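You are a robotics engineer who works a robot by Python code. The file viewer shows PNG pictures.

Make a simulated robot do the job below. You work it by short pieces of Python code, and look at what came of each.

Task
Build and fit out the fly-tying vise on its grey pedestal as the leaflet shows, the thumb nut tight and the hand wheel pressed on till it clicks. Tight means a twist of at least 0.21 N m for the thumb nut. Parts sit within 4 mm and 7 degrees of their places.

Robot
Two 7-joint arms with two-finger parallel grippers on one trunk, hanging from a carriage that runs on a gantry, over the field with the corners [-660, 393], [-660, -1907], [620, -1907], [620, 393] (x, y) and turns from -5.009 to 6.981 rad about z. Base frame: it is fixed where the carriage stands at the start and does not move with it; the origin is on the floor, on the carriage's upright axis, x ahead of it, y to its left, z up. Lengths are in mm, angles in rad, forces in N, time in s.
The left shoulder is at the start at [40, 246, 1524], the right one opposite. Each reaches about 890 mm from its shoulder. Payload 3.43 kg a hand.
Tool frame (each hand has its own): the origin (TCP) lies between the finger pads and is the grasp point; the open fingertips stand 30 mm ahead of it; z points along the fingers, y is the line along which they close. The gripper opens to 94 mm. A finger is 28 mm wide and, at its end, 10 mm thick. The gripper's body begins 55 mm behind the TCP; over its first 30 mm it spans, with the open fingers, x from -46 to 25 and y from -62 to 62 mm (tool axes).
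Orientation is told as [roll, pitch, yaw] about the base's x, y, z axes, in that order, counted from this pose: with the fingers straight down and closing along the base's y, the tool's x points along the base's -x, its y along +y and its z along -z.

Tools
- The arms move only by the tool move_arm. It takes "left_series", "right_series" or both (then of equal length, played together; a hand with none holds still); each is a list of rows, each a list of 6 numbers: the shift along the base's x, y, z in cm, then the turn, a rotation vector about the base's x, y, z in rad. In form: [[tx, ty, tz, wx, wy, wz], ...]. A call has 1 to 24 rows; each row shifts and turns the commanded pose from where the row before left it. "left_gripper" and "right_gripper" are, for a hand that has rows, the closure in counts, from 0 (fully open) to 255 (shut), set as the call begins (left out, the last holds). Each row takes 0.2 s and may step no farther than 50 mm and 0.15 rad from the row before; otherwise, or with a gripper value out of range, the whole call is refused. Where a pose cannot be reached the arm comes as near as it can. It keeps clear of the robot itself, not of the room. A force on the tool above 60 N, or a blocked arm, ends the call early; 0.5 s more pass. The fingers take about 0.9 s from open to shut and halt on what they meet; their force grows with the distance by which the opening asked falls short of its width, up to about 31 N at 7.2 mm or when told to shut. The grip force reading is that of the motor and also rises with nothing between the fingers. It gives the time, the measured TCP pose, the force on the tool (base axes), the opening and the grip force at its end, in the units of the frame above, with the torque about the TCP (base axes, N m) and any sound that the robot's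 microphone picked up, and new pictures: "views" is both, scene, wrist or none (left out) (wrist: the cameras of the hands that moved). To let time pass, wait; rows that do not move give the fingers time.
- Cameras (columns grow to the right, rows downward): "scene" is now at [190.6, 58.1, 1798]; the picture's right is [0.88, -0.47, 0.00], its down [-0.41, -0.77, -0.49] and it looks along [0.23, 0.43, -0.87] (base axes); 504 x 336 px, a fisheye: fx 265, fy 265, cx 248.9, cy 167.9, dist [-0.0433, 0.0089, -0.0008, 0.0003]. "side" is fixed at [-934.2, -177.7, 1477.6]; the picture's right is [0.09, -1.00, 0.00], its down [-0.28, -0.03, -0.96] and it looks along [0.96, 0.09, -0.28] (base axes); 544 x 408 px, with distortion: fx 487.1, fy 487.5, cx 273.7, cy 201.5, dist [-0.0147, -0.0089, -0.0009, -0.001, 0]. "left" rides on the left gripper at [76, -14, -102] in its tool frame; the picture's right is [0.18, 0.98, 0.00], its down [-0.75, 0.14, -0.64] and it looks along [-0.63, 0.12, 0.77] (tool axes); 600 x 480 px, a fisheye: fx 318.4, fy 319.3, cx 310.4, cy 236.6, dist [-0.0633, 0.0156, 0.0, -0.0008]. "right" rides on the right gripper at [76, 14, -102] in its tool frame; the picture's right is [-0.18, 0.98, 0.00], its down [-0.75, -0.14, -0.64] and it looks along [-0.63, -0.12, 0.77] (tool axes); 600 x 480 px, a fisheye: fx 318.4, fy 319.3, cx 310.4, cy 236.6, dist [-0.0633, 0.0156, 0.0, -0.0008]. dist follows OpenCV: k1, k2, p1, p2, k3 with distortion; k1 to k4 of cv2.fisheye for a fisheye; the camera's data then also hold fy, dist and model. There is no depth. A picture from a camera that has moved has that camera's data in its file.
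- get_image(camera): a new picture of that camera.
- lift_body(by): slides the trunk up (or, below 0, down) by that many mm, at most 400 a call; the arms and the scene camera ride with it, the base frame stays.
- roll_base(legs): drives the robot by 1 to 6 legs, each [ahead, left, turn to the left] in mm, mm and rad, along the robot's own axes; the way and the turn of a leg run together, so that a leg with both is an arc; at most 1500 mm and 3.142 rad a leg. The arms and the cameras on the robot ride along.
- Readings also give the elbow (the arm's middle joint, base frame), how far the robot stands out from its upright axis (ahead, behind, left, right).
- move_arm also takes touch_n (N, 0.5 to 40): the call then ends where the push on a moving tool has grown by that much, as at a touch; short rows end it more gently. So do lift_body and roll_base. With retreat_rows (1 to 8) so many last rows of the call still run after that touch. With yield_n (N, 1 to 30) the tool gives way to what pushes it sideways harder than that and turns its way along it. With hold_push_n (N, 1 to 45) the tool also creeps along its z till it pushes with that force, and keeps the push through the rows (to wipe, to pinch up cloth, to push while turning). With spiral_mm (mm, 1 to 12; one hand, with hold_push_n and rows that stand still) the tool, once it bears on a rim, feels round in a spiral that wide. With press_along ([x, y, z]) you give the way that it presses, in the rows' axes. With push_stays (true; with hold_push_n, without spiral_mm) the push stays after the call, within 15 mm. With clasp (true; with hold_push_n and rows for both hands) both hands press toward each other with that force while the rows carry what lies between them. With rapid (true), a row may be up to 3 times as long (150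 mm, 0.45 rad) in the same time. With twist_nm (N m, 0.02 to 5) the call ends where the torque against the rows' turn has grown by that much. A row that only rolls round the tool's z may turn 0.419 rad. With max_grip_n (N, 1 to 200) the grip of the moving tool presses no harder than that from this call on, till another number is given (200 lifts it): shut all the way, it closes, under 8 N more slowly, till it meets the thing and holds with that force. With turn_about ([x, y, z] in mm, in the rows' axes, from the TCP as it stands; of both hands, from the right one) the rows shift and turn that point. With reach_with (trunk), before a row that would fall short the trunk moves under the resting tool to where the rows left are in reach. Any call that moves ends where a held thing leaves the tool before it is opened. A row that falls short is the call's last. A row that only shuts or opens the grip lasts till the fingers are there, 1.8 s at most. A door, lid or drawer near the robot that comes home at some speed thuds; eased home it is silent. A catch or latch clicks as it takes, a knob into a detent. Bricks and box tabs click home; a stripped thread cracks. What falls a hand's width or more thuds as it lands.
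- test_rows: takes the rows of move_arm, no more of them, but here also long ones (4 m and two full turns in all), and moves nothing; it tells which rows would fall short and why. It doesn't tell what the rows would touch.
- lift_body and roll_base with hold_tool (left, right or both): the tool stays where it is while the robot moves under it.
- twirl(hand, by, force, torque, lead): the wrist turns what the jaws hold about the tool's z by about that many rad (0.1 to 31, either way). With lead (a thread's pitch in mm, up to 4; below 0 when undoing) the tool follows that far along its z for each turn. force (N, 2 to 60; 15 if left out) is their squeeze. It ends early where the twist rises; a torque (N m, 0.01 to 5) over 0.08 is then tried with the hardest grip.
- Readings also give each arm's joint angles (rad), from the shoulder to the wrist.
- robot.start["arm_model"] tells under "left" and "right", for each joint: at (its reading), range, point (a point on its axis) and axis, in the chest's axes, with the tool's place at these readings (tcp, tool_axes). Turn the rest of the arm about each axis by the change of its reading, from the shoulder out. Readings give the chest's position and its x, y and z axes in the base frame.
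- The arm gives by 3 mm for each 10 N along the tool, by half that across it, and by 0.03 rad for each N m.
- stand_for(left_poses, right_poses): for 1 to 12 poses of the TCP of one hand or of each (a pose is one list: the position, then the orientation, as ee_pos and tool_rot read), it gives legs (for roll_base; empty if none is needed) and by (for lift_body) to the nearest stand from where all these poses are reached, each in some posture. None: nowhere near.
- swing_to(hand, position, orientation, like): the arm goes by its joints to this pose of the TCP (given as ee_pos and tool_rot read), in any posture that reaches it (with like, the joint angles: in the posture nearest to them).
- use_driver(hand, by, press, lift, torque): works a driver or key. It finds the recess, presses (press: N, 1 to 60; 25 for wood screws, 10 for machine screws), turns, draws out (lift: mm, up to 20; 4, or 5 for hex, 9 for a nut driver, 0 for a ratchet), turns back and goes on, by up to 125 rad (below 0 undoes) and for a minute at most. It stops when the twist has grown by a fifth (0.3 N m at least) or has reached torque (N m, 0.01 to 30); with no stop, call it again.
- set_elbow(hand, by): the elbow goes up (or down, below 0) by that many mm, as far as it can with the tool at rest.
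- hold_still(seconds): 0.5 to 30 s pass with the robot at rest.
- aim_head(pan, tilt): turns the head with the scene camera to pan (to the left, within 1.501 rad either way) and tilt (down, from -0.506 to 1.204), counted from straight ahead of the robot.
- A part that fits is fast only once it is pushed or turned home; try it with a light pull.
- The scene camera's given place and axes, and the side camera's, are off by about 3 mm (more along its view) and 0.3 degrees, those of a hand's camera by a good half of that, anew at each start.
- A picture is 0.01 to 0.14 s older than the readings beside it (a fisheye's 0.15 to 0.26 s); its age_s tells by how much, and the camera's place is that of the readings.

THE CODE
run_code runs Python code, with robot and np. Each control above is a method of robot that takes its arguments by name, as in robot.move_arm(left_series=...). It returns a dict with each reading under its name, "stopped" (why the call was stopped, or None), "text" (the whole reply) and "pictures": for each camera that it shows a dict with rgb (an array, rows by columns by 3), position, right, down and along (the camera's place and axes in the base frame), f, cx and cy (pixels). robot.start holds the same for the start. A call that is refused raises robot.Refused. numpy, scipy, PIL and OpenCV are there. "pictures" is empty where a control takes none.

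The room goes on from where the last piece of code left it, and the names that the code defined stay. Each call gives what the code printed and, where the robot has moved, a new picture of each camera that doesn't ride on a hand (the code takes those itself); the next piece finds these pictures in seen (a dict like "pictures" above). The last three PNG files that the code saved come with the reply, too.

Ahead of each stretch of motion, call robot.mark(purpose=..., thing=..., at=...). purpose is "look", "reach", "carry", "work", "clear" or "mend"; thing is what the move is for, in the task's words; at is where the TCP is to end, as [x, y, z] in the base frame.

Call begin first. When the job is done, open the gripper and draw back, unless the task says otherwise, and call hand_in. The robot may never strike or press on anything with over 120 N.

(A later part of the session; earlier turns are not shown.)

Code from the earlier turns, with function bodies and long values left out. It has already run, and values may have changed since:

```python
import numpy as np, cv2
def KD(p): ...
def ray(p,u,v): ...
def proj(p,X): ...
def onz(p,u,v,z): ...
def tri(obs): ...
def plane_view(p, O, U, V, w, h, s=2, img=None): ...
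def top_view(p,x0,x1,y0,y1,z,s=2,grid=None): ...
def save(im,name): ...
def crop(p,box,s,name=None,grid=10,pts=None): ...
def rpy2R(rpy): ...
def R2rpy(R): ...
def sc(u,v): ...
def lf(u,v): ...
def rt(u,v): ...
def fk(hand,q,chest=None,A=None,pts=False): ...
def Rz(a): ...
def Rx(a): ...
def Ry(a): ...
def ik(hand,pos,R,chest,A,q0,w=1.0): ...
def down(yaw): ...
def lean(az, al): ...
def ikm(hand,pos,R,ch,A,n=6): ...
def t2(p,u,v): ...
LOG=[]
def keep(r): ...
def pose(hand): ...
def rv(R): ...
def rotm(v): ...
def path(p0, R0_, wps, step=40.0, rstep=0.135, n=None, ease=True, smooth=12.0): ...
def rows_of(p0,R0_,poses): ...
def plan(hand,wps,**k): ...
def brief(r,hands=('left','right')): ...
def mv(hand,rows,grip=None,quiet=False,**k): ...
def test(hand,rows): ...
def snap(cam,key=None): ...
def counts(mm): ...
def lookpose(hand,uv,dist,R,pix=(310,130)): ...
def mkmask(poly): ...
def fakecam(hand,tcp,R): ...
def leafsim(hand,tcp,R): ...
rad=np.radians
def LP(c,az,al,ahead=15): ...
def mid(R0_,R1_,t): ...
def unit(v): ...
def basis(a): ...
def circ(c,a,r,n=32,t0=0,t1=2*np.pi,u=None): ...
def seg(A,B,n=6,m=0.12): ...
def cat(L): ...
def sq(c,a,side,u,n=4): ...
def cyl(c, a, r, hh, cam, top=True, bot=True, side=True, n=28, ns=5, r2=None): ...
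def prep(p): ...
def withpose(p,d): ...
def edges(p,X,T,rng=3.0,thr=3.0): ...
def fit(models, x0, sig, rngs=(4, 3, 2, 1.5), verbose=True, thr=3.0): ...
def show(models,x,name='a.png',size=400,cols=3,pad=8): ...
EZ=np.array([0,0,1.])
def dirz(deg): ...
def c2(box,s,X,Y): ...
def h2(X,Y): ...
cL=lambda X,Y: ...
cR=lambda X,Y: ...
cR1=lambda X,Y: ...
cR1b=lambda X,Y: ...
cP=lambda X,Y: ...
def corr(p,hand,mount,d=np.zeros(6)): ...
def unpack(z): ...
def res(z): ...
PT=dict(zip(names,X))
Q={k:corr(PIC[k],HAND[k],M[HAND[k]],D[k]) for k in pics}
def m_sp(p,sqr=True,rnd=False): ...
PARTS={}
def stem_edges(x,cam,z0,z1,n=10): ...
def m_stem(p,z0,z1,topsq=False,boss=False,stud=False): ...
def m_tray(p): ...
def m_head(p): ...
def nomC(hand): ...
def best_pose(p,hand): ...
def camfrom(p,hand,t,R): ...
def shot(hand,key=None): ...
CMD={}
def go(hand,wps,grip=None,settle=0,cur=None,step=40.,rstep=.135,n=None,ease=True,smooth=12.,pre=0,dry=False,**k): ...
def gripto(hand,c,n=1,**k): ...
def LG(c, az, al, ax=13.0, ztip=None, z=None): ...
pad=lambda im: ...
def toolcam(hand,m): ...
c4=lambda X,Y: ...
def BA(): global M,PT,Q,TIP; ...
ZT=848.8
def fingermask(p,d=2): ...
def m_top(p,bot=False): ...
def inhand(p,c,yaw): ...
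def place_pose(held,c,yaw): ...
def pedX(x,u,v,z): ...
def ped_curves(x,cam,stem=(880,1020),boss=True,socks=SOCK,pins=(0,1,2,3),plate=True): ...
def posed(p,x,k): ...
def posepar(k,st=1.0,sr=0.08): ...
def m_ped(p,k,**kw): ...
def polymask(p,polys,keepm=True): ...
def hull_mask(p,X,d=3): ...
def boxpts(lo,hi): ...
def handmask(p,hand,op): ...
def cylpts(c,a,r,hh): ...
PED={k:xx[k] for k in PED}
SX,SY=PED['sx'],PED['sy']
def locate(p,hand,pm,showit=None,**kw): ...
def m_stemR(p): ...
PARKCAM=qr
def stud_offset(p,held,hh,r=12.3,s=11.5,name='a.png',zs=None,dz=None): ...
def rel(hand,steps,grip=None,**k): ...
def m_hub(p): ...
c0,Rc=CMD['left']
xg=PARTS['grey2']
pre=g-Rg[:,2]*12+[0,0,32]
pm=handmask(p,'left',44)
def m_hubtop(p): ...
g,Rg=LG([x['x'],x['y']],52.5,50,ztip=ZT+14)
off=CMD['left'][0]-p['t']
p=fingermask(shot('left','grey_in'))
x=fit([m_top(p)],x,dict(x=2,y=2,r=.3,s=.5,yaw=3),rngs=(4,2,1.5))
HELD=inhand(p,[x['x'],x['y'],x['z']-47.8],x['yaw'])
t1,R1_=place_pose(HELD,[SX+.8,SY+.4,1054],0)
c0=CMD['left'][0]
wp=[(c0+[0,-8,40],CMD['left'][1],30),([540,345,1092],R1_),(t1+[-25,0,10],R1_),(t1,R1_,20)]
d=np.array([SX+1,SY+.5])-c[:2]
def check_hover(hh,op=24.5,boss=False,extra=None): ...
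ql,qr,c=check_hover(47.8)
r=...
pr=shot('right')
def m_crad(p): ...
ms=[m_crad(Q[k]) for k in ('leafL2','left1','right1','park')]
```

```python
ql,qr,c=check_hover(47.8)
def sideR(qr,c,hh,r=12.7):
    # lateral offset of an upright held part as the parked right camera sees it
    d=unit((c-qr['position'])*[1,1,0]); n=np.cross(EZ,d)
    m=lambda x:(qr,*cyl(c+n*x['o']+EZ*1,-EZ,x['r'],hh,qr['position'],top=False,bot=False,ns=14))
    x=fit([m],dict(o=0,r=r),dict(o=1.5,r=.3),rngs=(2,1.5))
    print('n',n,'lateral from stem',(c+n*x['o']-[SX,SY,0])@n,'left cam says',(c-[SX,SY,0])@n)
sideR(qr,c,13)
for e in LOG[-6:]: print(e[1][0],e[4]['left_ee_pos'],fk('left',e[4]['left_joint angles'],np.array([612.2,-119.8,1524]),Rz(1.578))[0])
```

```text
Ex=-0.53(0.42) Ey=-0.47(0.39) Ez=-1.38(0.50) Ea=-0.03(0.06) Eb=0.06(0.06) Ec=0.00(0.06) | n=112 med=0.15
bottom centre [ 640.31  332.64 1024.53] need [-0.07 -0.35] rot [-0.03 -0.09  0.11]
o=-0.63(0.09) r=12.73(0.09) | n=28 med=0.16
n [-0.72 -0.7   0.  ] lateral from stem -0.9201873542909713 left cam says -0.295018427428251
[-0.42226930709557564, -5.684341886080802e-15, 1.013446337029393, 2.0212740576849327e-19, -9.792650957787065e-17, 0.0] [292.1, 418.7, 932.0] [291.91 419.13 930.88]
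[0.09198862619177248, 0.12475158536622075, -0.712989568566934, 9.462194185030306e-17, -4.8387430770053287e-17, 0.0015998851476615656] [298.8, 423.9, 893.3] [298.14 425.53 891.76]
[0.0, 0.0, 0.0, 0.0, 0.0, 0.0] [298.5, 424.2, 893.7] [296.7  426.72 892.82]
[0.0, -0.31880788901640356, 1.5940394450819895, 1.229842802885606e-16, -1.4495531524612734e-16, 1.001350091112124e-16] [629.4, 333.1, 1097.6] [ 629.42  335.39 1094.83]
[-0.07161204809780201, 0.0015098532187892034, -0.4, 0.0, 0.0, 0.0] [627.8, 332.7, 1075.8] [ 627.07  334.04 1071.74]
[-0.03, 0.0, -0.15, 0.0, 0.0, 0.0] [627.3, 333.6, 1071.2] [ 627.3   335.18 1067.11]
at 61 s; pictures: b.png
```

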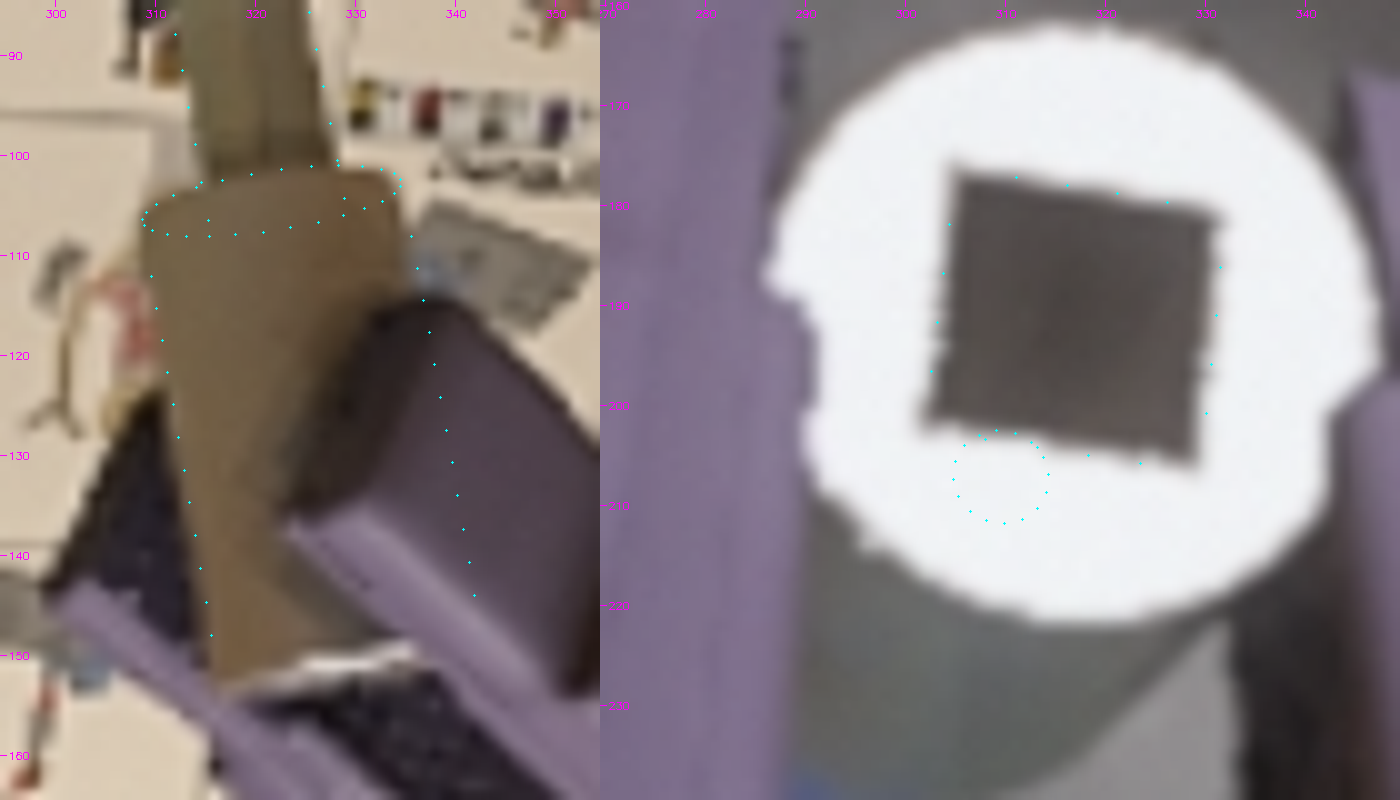

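```python
r=rel('left',[(-0.55,-0.7,0.3),(0,0,-2),(0,0,-3),(0,0,-4),(0,0,-5)],touch_n=5)
if r['left_ee_pos'][2]<1066:
    n=17; r=rel('left',[(0,0,-(r['left_ee_pos'][2]-953)/n)]*n,touch_n=7,yield_n=2)
print(pose('left')[0]+pose('left')[1]@HELD[0])
pr=shot('right'); crop(pr,(260,0,420,140),6,'a.png')
```

```text
t=62.8 stopped=None
 left pos [627.8, 332.0, 1056.1] rot [0.002, 0.878, 3.139] F [0.1, 0.2, -1.0] T [0.01, 0.02, -0.01] open 24.7 grip 30.6 q [1.229, 0.478, -2.04, 1.494, -0.194, 0.246, -2.15] 
 chest [611.7, -121.4, 1526.8] left joints allow a turn about the tool's z of: [1.222, -6.109]
t=67.5 stopped=stopped in row 17 (left hand): the force on the tool changed by as much as was asked; the commanded pose now lies on the row's line, as far along as the tool got
 left pos [626.8, 333.0, 958.7] rot [0.002, 0.878, 3.138] F [-0.4, 0.2, 1.0] T [-0.04, 0.0, -0.03] open 24.7 grip 31.5 q [1.035, 0.332, -2.065, 1.147, -0.099, 0.37, -2.236] 
 chest [611.6, -121.3, 1526.7] left joints allow a turn about the tool's z of: [1.047, -6.283] stopped in row 17 (left hand): the force on the tool changed by as much as was asked; the commanded pose now lies on the row's line, as far along as the tool got
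[640.07 332.67 914.3 ]
at 68 s; pictures: scene, side, a.png
```

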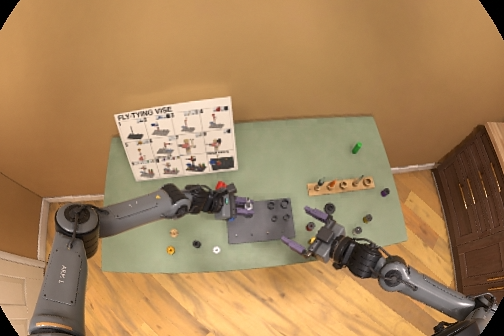

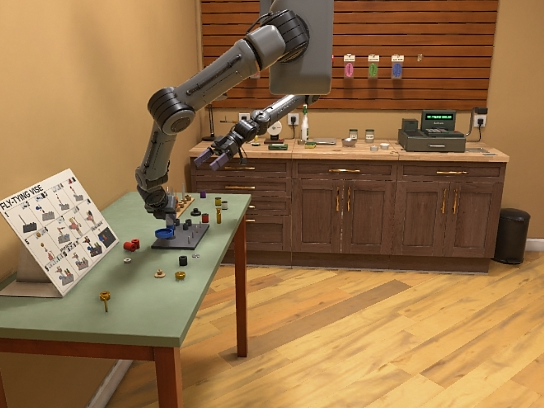

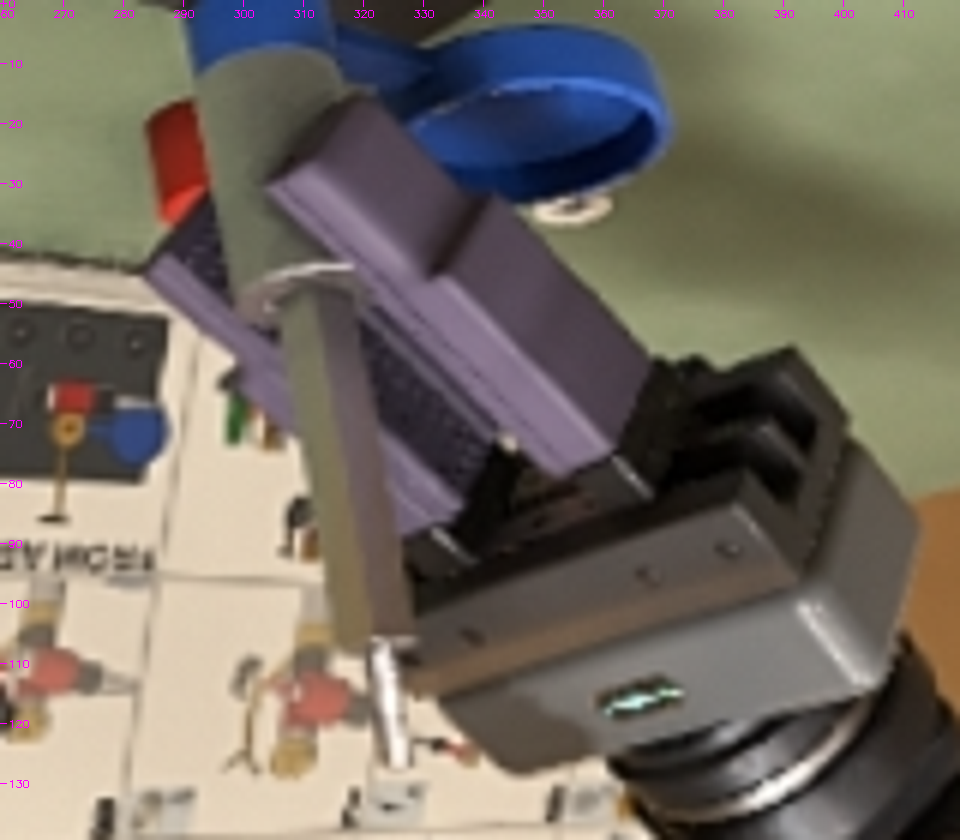

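```python
c0,Rc=CMD['left']
xc=PARTS['crad']
g,Rg=LG([xc['x'],xc['y']],160,40,ax=8,ztip=ZT+2.5); pre=g+[3,0,32]
wp=[(c0+[-45,0,12],Rc,25),([450,340,990],lean(rad(55),rad(47))),([300,365,970],lean(rad(125),rad(42))),(pre+[10,-3,15],Rg),(pre,Rg,20)]
rows=go('left',wp,dry=True,rstep=.145); print(len(rows))
robot.mark(purpose='clear',thing='grey spacer',at=(c0+[-45,0,12]).tolist())
gripto('left',counts(44),1,quiet=True)
robot.mark(purpose='reach',thing='brass bobbin cradle',at=g.tolist())
test('left',[[*(pre-c0)/10,*rv(Rg@Rc.T)]])
```

```text
left 24 rows: every row is in reach
24
left 1 rows: every row is in reach
at 68 s; pictures: scene, side
```

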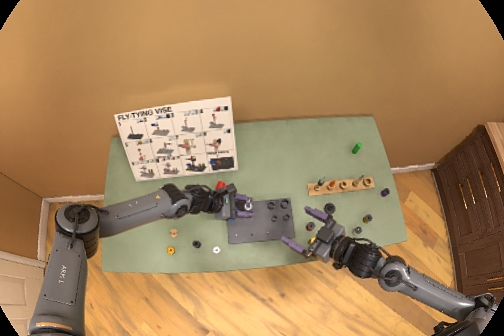

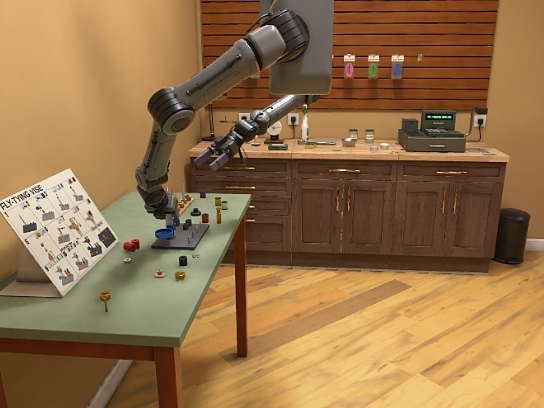

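```python
print(max(np.linalg.norm(w[3:]) for w in rows))
go('left',wp,rstep=.145)
keep(robot.hold_still(seconds=0.5))
p=shot('left','crad_pre'); pm=handmask(p,'left',44)
x=fit([m_crad(pm)],dict(xc,tilt=0),dict(x=2,y=2,z=.3,r=.3,s=.5,yaw=1,h=.5),rngs=(5,3,2,1.5))
show([m_crad(pm)],x,'a.png',size=700); crop(p,(0,0,600,480),2,'b.png',grid=50)
```

```text
0.1393700118722083
t=73.5 stopped=None
 left pos [215.2, 382.4, 915.7] rot [0.002, 0.697, -0.352] F [1.0, 0.0, 0.7] T [-0.04, 0.06, -0.02] open 43.9 grip 0.1 q [0.436, 0.539, -0.958, 1.091, -0.11, -1.25, -1.047] 
 chest [612.6, -121.5, 1527.2] left joints allow a turn about the tool's z of: [3.665, -4.887]
 read-cmd [-0.73  0.43  0.42] [ 0.06 -0.09 -0.24]
x=204.76(0.06) y=384.31(0.06) z=864.25(0.30) r=12.82(0.05) h=15.17(0.50) s=10.26(0.16) yaw=205.04(0.11) | n=79 med=0.24
at 74 s; pictures: scene, side, a.png, b.png
```

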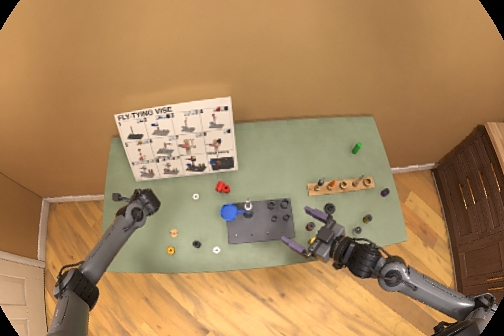

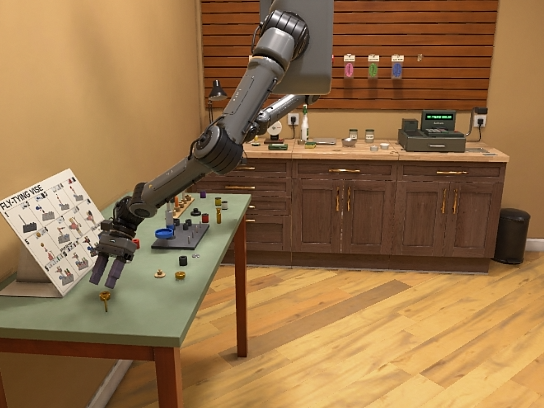

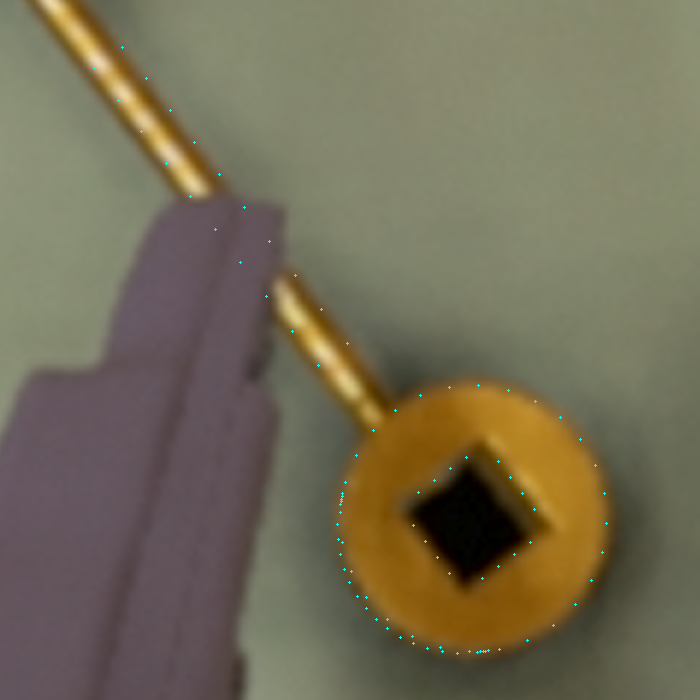

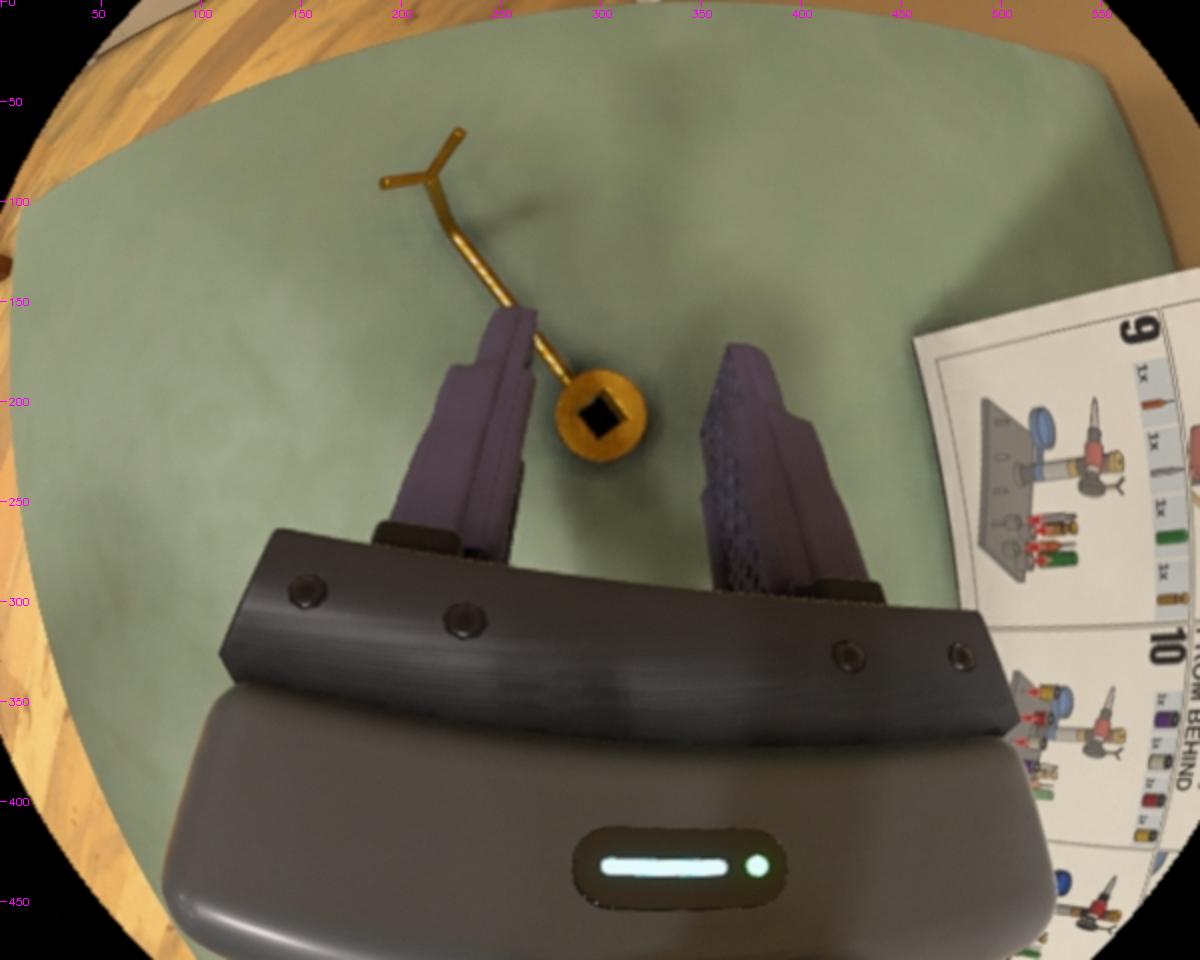

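```python
g,Rg=LG([x['x'],x['y']],160,40,ax=8,ztip=ZT+2.5)
off=CMD['left'][0]-p['t']; print(off)
go('left',[(g+off,Rg)],step=12)
r=gripto('left',255,2)
p=shot('left','crad_in'); pm=handmask(p,'left',27)
x=fit([m_crad(pm)],x,dict(x=2,y=2,r=.3,s=.5,yaw=3),rngs=(4,2,1.5))
show([m_crad(pm)],x,'a.png',size=700,pad=15)
HELD=inhand(p,[x['x'],x['y'],x['z']-15.5],x['yaw']-90); print(HELD[0],p['t'])
t1,R1_=place_pose(HELD,[SX+.8,SY+.2,1054],0); print(t1,R2rpy(R1_))
c0=CMD['left'][0]
wp=[(c0+[3,-8,45],CMD['left'][1],30),([400,335,1030],mid(CMD['left'][1],R1_,.55)),([560,325,1100],R1_),(t1+[-20,-3,10],R1_),(t1,R1_,20)]
rows=go('left',wp,dry=True); print(len(rows))
```

```text
[ 0.05 -0.07 -0.33]
t=75.0 stopped=None
 left pos [212.7, 381.7, 883.0] rot [0.002, 0.697, -0.352] F [-0.5, -0.5, -0.2] T [0.0, 0.0, 0.02] open 43.9 grip 0.0 q [0.468, 0.475, -1.018, 0.923, -0.072, -1.15, -1.04] 
 chest [612.6, -121.5, 1527.2] left joints allow a turn about the tool's z of: [3.665, -5.585]
 read-cmd [0.37 0.2  0.05] [ 0.06 -0.09 -0.24]
t=76.2 stopped=None
 left pos [212.9, 381.8, 883.2] rot [0.002, 0.697, -0.352] F [0.1, -0.2, 0.4] T [0.01, -0.03, -0.02] open 24.7 grip 31.4 q [0.466, 0.475, -1.018, 0.923, -0.072, -1.15, -1.04] 
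 chest [612.6, -121.5, 1527.2] left joints allow a turn about the tool's z of: [3.665, -5.585]
x=204.84(0.06) y=384.29(0.07) r=12.76(0.06) s=10.54(0.12) yaw=205.26(0.11) | n=57 med=0.29
[-15.25  -0.    31.72] [212.96 381.25 882.86]
[ 634.83  326.45 1088.11] [ 0.    0.7  -2.36]
left 20 rows: every row is in reach
20
at 76 s; pictures: scene, side, a.png
```

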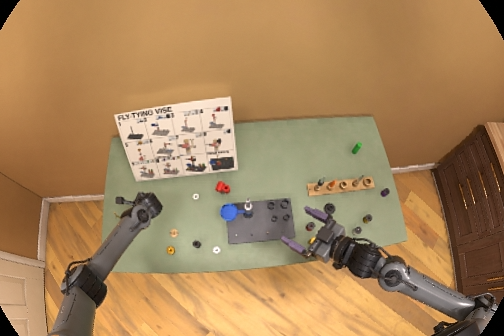

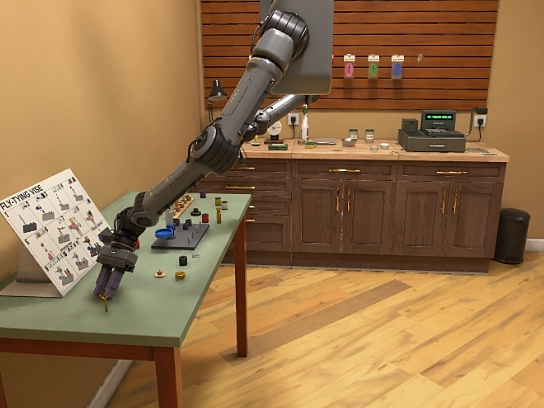

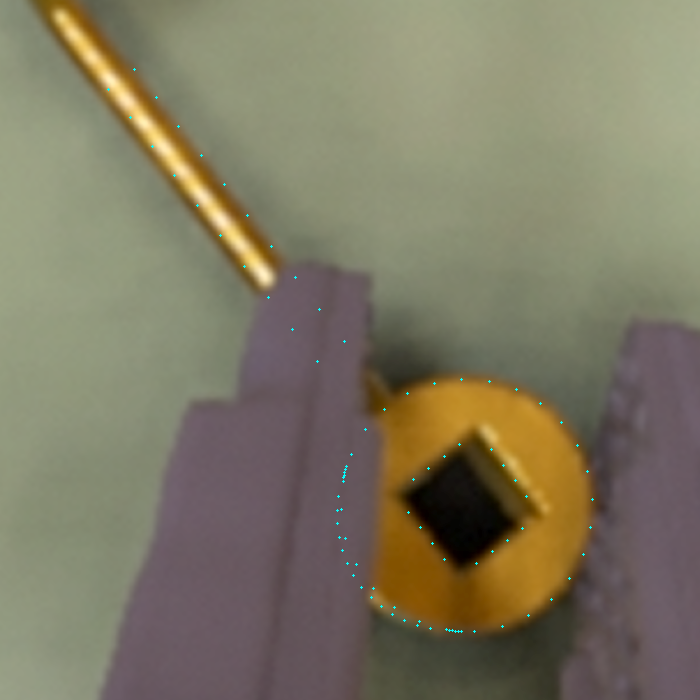

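```python
robot.mark(purpose='carry',thing='brass bobbin cradle',at=place_pose(HELD,[SX,SY,962],0)[0].tolist())
go('left',wp)
c=pose('left')[0]+pose('left')[1]@HELD[0]; print(c)
d=np.array([SX+.6,SY+.2])-c[:2]
assert np.linalg.norm(d)<4
r=rel('left',[(d[0]*.5,d[1]*.5,-4)]+[(0,0,-(c[2]-4-1030.5)/4)]*4+[(0,0,0)]*2,touch_n=4)
pl=shot('left'); d,x=stud_offset(pl,HELD,15.5,s=11.0,r=12.6)
pr=shot('right'); crop(pr,(230,60,420,180),6,'b.png')
```

```text
t=80.7 stopped=None
 left pos [634.9, 325.8, 1088.1] rot [-0.002, 0.699, -2.365] F [-0.6, 0.5, 0.3] T [-0.01, -0.03, 0.01] open 24.7 grip 30.9 q [0.932, 0.536, -1.6, 1.827, -0.442, -0.723, -1.724] 
 chest [612.5, -121.5, 1527.2] left joints allow a turn about the tool's z of: [1.92, -4.363]
 read-cmd [ 0.07 -0.65 -0.01] [0.2  0.04 0.02]
[ 641.08  331.97 1054.01]
t=82.2 stopped=None
 left pos [635.9, 326.2, 1066.0] rot [0.0, 0.699, -2.365] F [0.1, -1.2, -0.6] T [-0.02, 0.03, 0.0] open 24.7 grip 30.6 q [0.908, 0.52, -1.634, 1.773, -0.367, -0.698, -1.78] 
 chest [612.6, -121.5, 1527.2] left joints allow a turn about the tool's z of: [1.92, -4.363]
x=642.62(0.04) y=331.76(0.04) r=12.40(0.04) s=11.51(0.09) yaw=0.63(1.11) | n=55 med=0.13
x=640.96(0.06) y=332.25(0.07) r=2.08(0.05) | n=20 med=0.16
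top z 1046.8222797901838 stud minus hole -1.6539770820365902 0.48844855256697883 yaw 0.6343468215076078
at 82 s; pictures: scene, side, a.png, b.png
```

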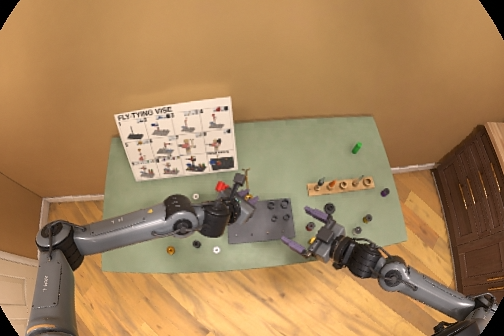

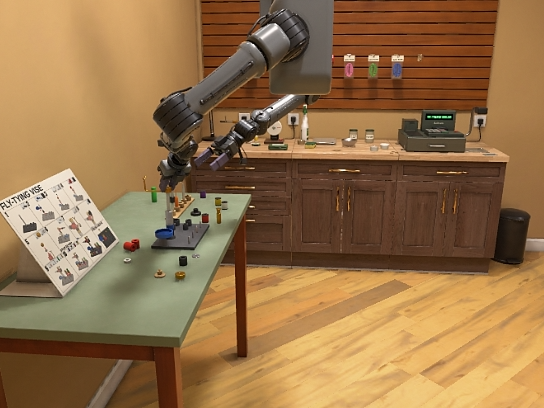

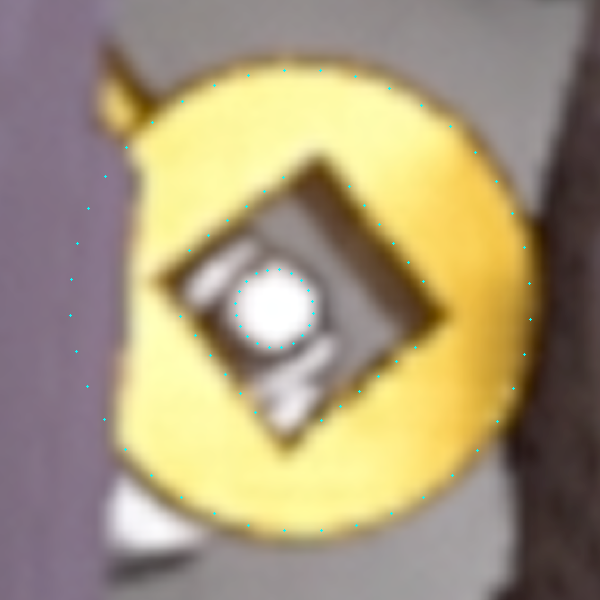

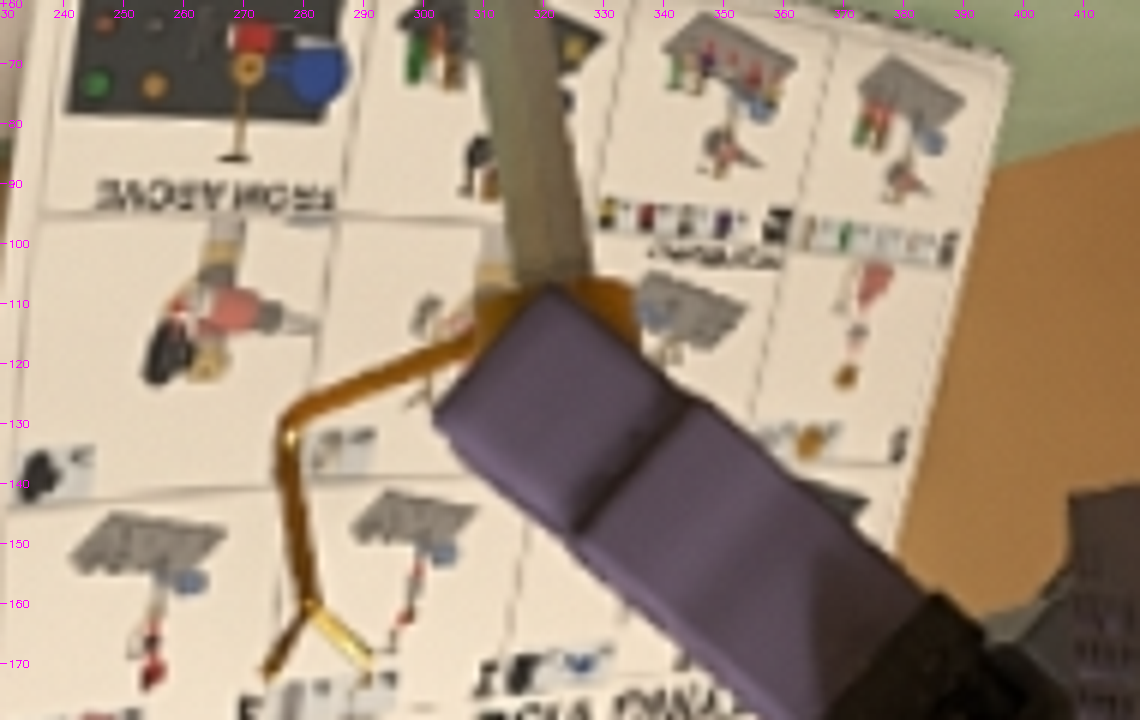

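```python
r=rel('left',[(-1.65,0.35,-1,0,0,rad(-0.3)),(0,0,-2),(0,0,-3),(0,0,-4),(0,0,-5)],touch_n=5)
if r['left_ee_pos'][2]<1056:
    n=10; r=rel('left',[(0,0,-(r['left_ee_pos'][2]-991)/n)]*n,touch_n=7,yield_n=2)
print(pose('left')[0]+pose('left')[1]@HELD[0])
pr=shot('right'); crop(pr,(230,0,420,140),6,'a.png')
```

```text
t=83.6 stopped=None
 left pos [632.3, 324.9, 1050.1] rot [0.0, 0.7, -2.371] F [-0.3, -0.3, -0.1] T [0.01, 0.01, -0.01] open 24.7 grip 30.2 q [0.895, 0.515, -1.655, 1.737, -0.321, -0.67, -1.819] 
 chest [612.6, -121.5, 1527.2] left joints allow a turn about the tool's z of: [1.92, -4.363]
t=86.6 stopped=stopped in row 10 (left hand): the force on the tool changed by as much as was asked; the commanded pose now lies on the row's line, as far along as the tool got
 left pos [635.1, 325.9, 996.6] rot [0.001, 0.703, -2.375] F [-0.3, 0.6, 0.6] T [0.02, 0.01, 0.0] open 24.7 grip 31.3 q [0.838, 0.463, -1.717, 1.587, -0.18, -0.592, -1.913] 
 chest [612.6, -121.4, 1527.1] left joints allow a turn about the tool's z of: [1.745, -4.189] stopped in row 10 (left hand): the force on the tool changed by as much as was asked; the commanded pose now lies on the row's line, as far along as the tool got
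[641.51 332.03 962.54]
at 87 s; pictures: scene, side, a.png
```

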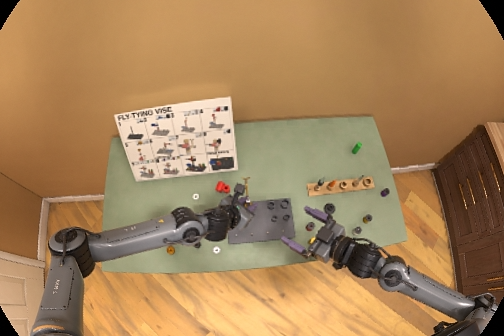

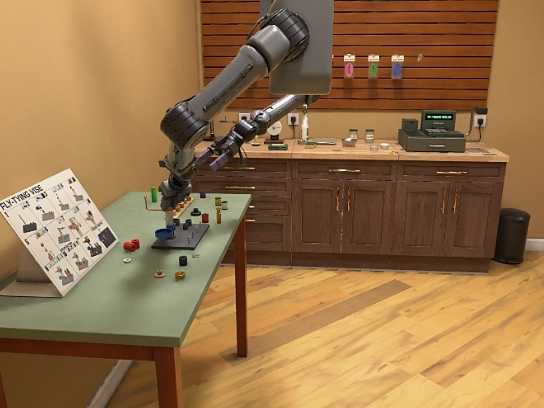

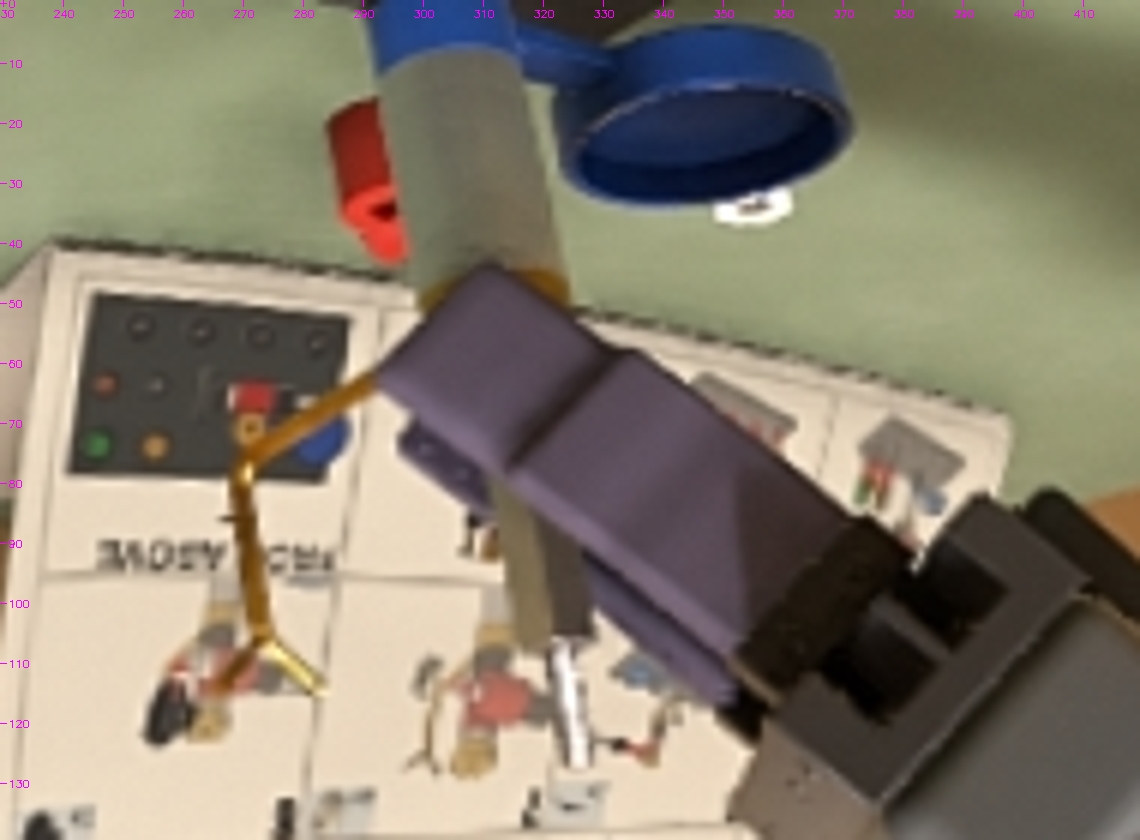

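```python
c0,Rc=CMD['left']
xb=dict(PARTS['spB'],x=PT['spB'][0],y=PT['spB'][1],z=873.5)
g,Rg=LG([xb['x'],xb['y']],65,40,ax=8,ztip=ZT+3); pre=g+[2,0,34]
robot.mark(purpose='clear',thing='brass bobbin cradle',at=(c0-dirz(45)*45+EZ*10).tolist())
gripto('left',counts(44),1,quiet=True)
robot.mark(purpose='reach',thing='black spacer',at=g.tolist())
wp=[(c0-dirz(45)*45+EZ*10,Rc,25),([490,240,965],Rg),(pre+[5,0,12],Rg,30),(pre,Rg,20)]
go('left',wp,settle=2)
p=shot('left','spB_pre'); pm=handmask(p,'left',44)
x=fit([m_sp(pm)],xb,dict(x=2,y=2,z=.3,r=.3,s=.5,yaw=4),rngs=(5,3,2,1.5))
show([m_sp(pm)],x,'a.png',size=500); crop(p,(0,0,600,480),2,'b.png',grid=50)
```

```text
t=89.7 stopped=None
 left pos [444.0, 228.0, 916.3] rot [0.005, 0.699, -2.003] F [0.1, 0.7, -0.7] T [-0.02, -0.01, 0.0] open 43.6 grip 0.0 q [0.586, 0.803, -1.887, 1.696, 0.414, -0.602, -2.021] 
 chest [612.6, -121.5, 1527.2] left joints allow a turn about the tool's z of: [1.396, -6.283]
 read-cmd [-1.21  0.54 -1.48] [-0.05 -0.22  0.05]
x=447.56(0.07) y=234.15(0.06) z=873.53(0.30) r=12.95(0.06) s=11.50(0.15) yaw=21.61(1.55) | n=67 med=0.31
at 90 s; pictures: scene, side, a.png, b.png
```

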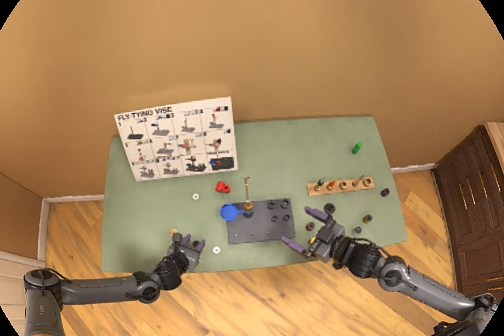

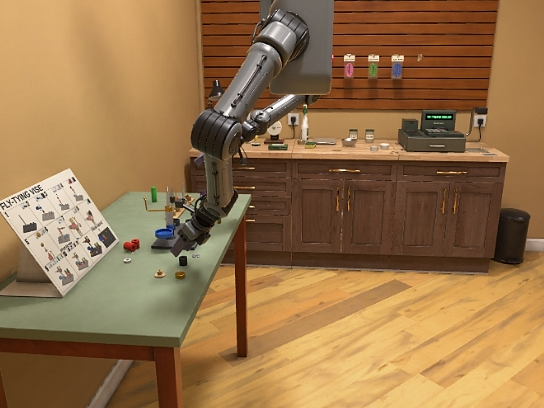

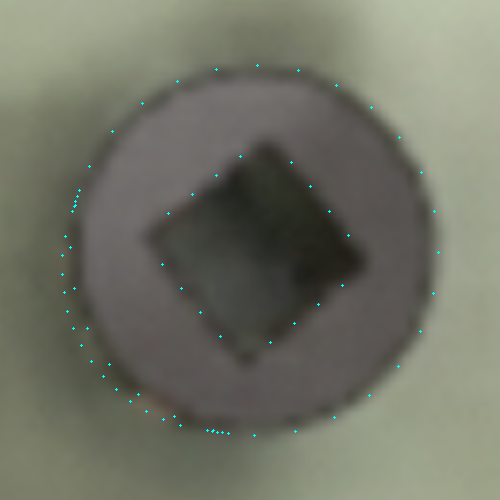

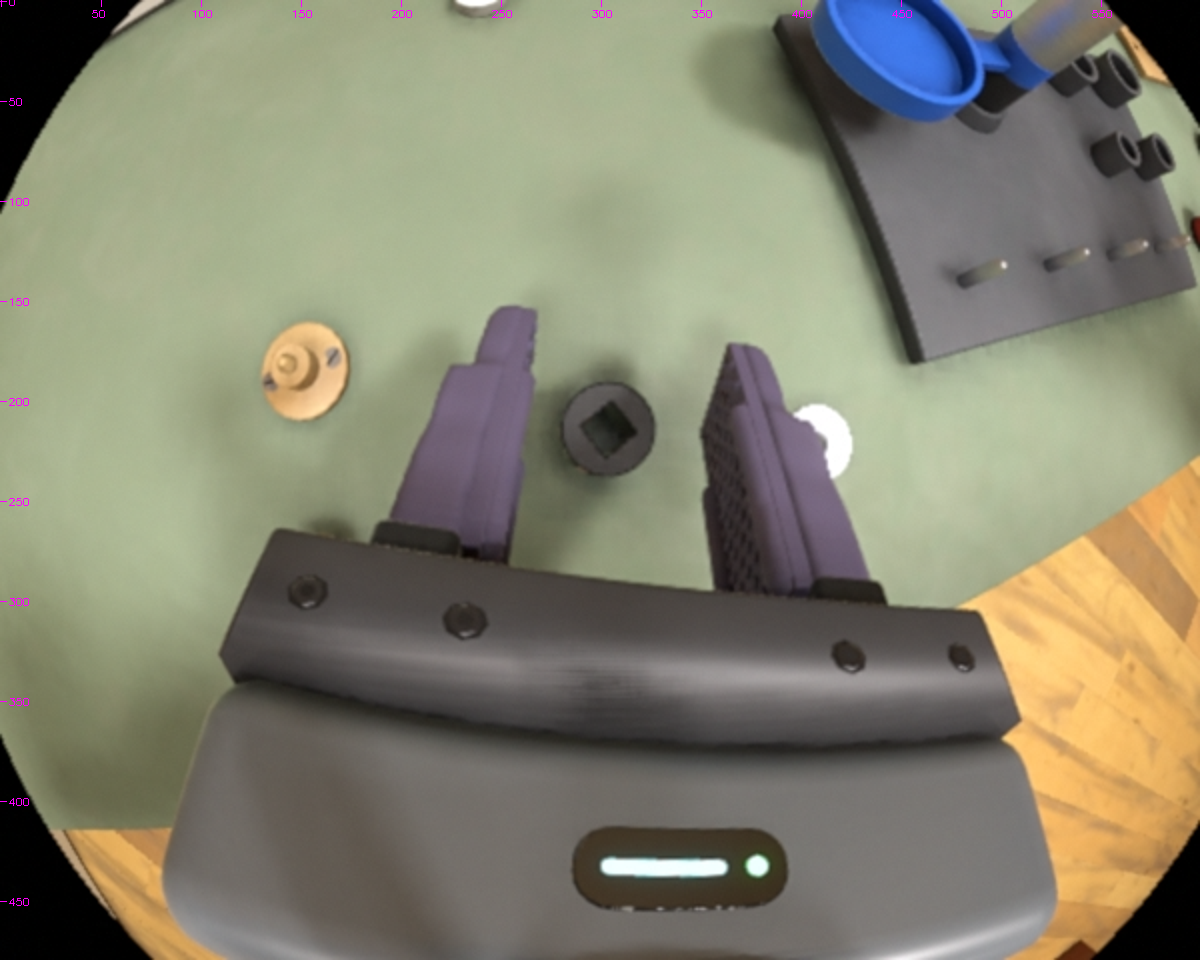

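```python
g,Rg=LG([x['x'],x['y']],65,40,ax=8,ztip=ZT+3)
off=CMD['left'][0]-p['t']; print(off)
go('left',[(g+off,Rg)],step=12)
r=gripto('left',255,2)
p=fingermask(shot('left','spB_in'))
x=fit([m_top(p)],dict(x,r=12.4),dict(x=2,y=2,r=.3,s=.5,yaw=3),rngs=(4,2,1.5))
show([m_top(p)],x,'b.png',size=500,pad=15)
HELD=inhand(p,[x['x'],x['y'],x['z']-24.7],x['yaw']); print(HELD[0],p['t'])
assert abs(HELD[0][1])<1 and 23<r['left_opening']<26
t1,R1_=place_pose(HELD,[SX-.3,SY,1054],0); print(t1,R2rpy(R1_))
c0=CMD['left'][0]
wp=[(c0+[3,0,45],CMD['left'][1],30),([560,280,1085],R1_),(t1+[-18,-12,10],R1_),(t1,R1_,20)]
robot.mark(purpose='carry',thing='black spacer',at=place_pose(HELD,[SX,SY,978],0)[0].tolist())
go('left',wp)
c=pose('left')[0]+pose('left')[1]@HELD[0]; print(c)
d=np.array([SX,SY])-c[:2]
assert np.linalg.norm(d)<4
r=rel('left',[(d[0]*.5,d[1]*.5,-4)]+[(0,0,-(c[2]-4-1030)/4)]*4+[(0,0,0)]*2,touch_n=4)
pl=shot('left'); d,x=stud_offset(pl,HELD,24.7)
```

```text
[ 0.79 -0.34  1.5 ]
t=91.0 stopped=None
 left pos [444.8, 227.7, 884.1] rot [0.004, 0.701, -2.001] F [0.4, 0.8, 0.9] T [-0.01, -0.01, 0.01] open 43.6 grip 0.1 q [0.548, 0.737, -1.887, 1.564, 0.429, -0.545, -2.0] 
 chest [612.5, -121.5, 1527.2] left joints allow a turn about the tool's z of: [1.396, -6.283]
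 read-cmd [-0.17  1.14 -1.18] [ 0.08 -0.23  0.2 ]
t=91.9 stopped=None
 left pos [445.3, 228.2, 885.4] rot [0.004, 0.701, -2.001] F [-0.2, 0.0, -0.2] T [-0.01, 0.01, 0.02] open 24.5 grip 30.4 q [0.546, 0.737, -1.885, 1.564, 0.429, -0.546, -2.0] 
 chest [612.6, -121.5, 1527.2] left joints allow a turn about the tool's z of: [1.396, -6.283]
x=449.00(0.05) y=234.23(0.04) r=12.22(0.05) s=11.67(0.09) yaw=22.06(1.14) | n=53 med=0.24
[-17.15   0.06  31.96] [445.74 227.54 884.33]
[ 634.4   327.33 1089.5 ] [ 0.    0.7  -2.39]
t=94.6 stopped=None
 left pos [636.2, 327.6, 1089.5] rot [0.003, 0.702, -2.377] F [-0.3, 0.6, 0.1] T [0.01, 0.02, 0.0] open 24.5 grip 31.3 q [0.981, 0.534, -1.646, 1.824, -0.44, -0.689, -1.693] 
 chest [612.6, -121.5, 1527.2] left joints allow a turn about the tool's z of: [1.92, -4.712]
 read-cmd [1.8  0.27 0.  ] [ 0.13 -0.09  0.52]
[ 641.75  332.7  1054.02]
t=96.1 stopped=None
 left pos [633.6, 328.1, 1065.8] rot [0.003, 0.702, -2.377] F [0.1, -0.7, -0.2] T [0.03, 0.02, -0.01] open 24.5 grip 30.7 q [0.951, 0.524, -1.681, 1.768, -0.358, -0.663, -1.756] 
 chest [612.6, -121.5, 1527.2] left joints allow a turn about the tool's z of: [1.92, -4.538]
x=639.50(0.05) y=333.66(0.05) r=12.15(0.05) s=11.43(0.09) yaw=0.35(1.16) | n=55 med=0.26
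x=640.86(0.14) y=333.14(0.09) r=2.87(0.07) | n=17 med=0.34
top z 1053.904661431432 stud minus hole 1.3542839528424793 -0.5171244545080071 yaw 0.349308812090556
at 96 s; pictures: scene, side, b.png, a.png
```

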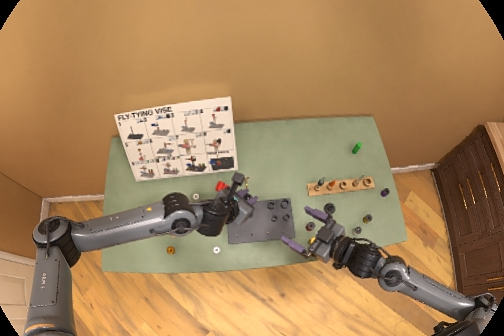

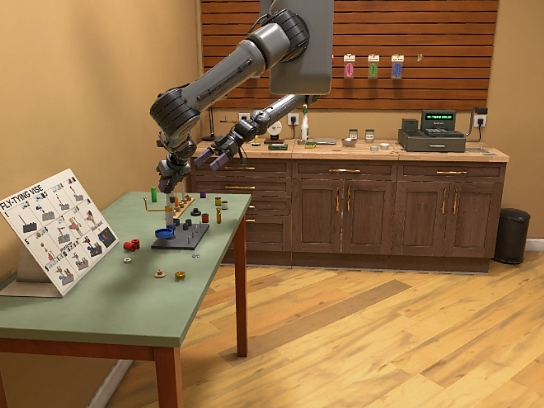

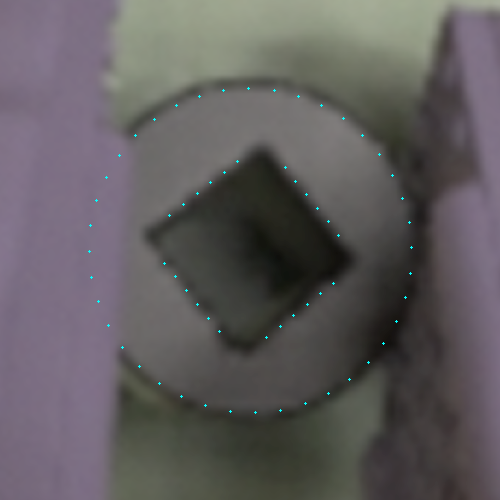

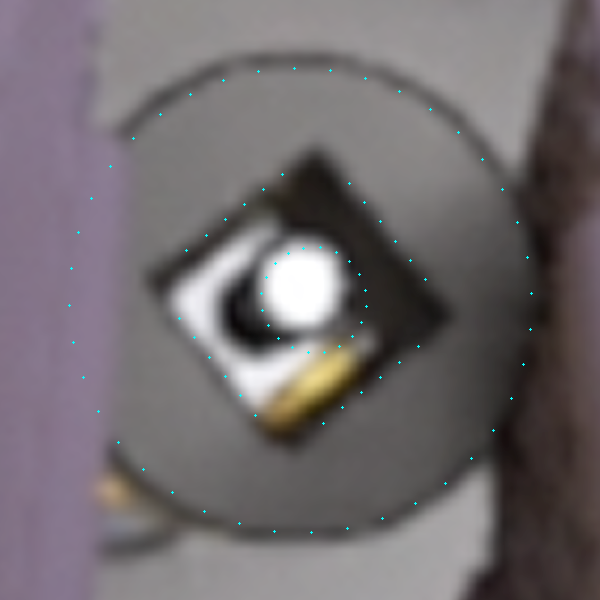

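```python
from scipy import ndimage as ndi
def stud_blob(p,near,z=None,thr=235):
    z=PED['zt'] if z is None else z
    u0=proj(p,np.array([near[0],near[1],z])); m=p['rgb'].min(2)>thr
    m=cv2.morphologyEx(m.astype(np.uint8),cv2.MORPH_OPEN,cv2.getStructuringElement(cv2.MORPH_ELLIPSE,(5,5)))
    lab,n=ndi.label(m); cs=np.array(ndi.center_of_mass(m,lab,range(1,n+1)))[:,::-1]
    k=np.linalg.norm(cs-u0,axis=1).argmin(); X=onz(p,*cs[k],z)
    y=fit([lambda y:(p,*circ([y['x'],y['y'],z],EZ,y['r'],20))],dict(x=X[0],y=X[1],r=2.15),dict(x=.5,y=.5,r=.1),rngs=(1.2,1.2))
    print('blob',cs[k],(lab==k+1).sum(),X); return np.array([y['x'],y['y'],z])
X=stud_blob(pl,[x['x'],x['y']]); d=X[:2]-[x['x'],x['y']]; print(d)
assert np.linalg.norm(d-[1.4,.4])<.6
r=rel('left',[(d[0],d[1],-.7),(0,0,-2),(0,0,-3),(0,0,-4),(0,0,-5)],touch_n=5)
if r['left_ee_pos'][2]<1056:
    n=8; r=rel('left',[(0,0,-(r['left_ee_pos'][2]-1008)/n)]*n,touch_n=7,yield_n=2)
print(pose('left')[0]+pose('left')[1]@HELD[0])
pr=shot('right'); crop(pr,(230,0,420,140),6,'a.png')
```

```text
x=640.80(0.07) y=334.19(0.07) r=2.17(0.04) | n=20 med=0.17
blob [311.22 207.  ] 37 [ 640.72  334.19 1047.8 ]
[1.3  0.53]
t=97.5 stopped=None
 left pos [634.1, 327.8, 1049.6] rot [0.009, 0.701, -2.376] F [1.0, -0.4, 0.8] T [0.05, -0.05, 0.0] open 24.5 grip 30.9 q [0.934, 0.511, -1.698, 1.731, -0.318, -0.646, -1.785] 
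 chest [612.7, -121.5, 1527.2] left joints allow a turn about the tool's z of: [1.92, -4.538]
t=99.8 stopped=stopped in row 8 (left hand): the force on the tool changed by as much as was asked; the commanded pose now lies on the row's line, as far along as the tool got
 left pos [635.0, 328.1, 1013.2] rot [0.009, 0.701, -2.376] F [0.3, -1.3, 0.5] T [-0.02, -0.03, -0.04] open 24.5 grip 30.7 q [0.894, 0.475, -1.738, 1.632, -0.222, -0.599, -1.85] 
 chest [612.6, -121.5, 1527.1] left joints allow a turn about the tool's z of: [1.745, -4.363] stopped in row 8 (left hand): the force on the tool changed by as much as was asked; the commanded pose now lies on the row's line, as far along as the tool got
[640.65 333.05 977.72]
at 100 s; pictures: scene, side, a.png
```

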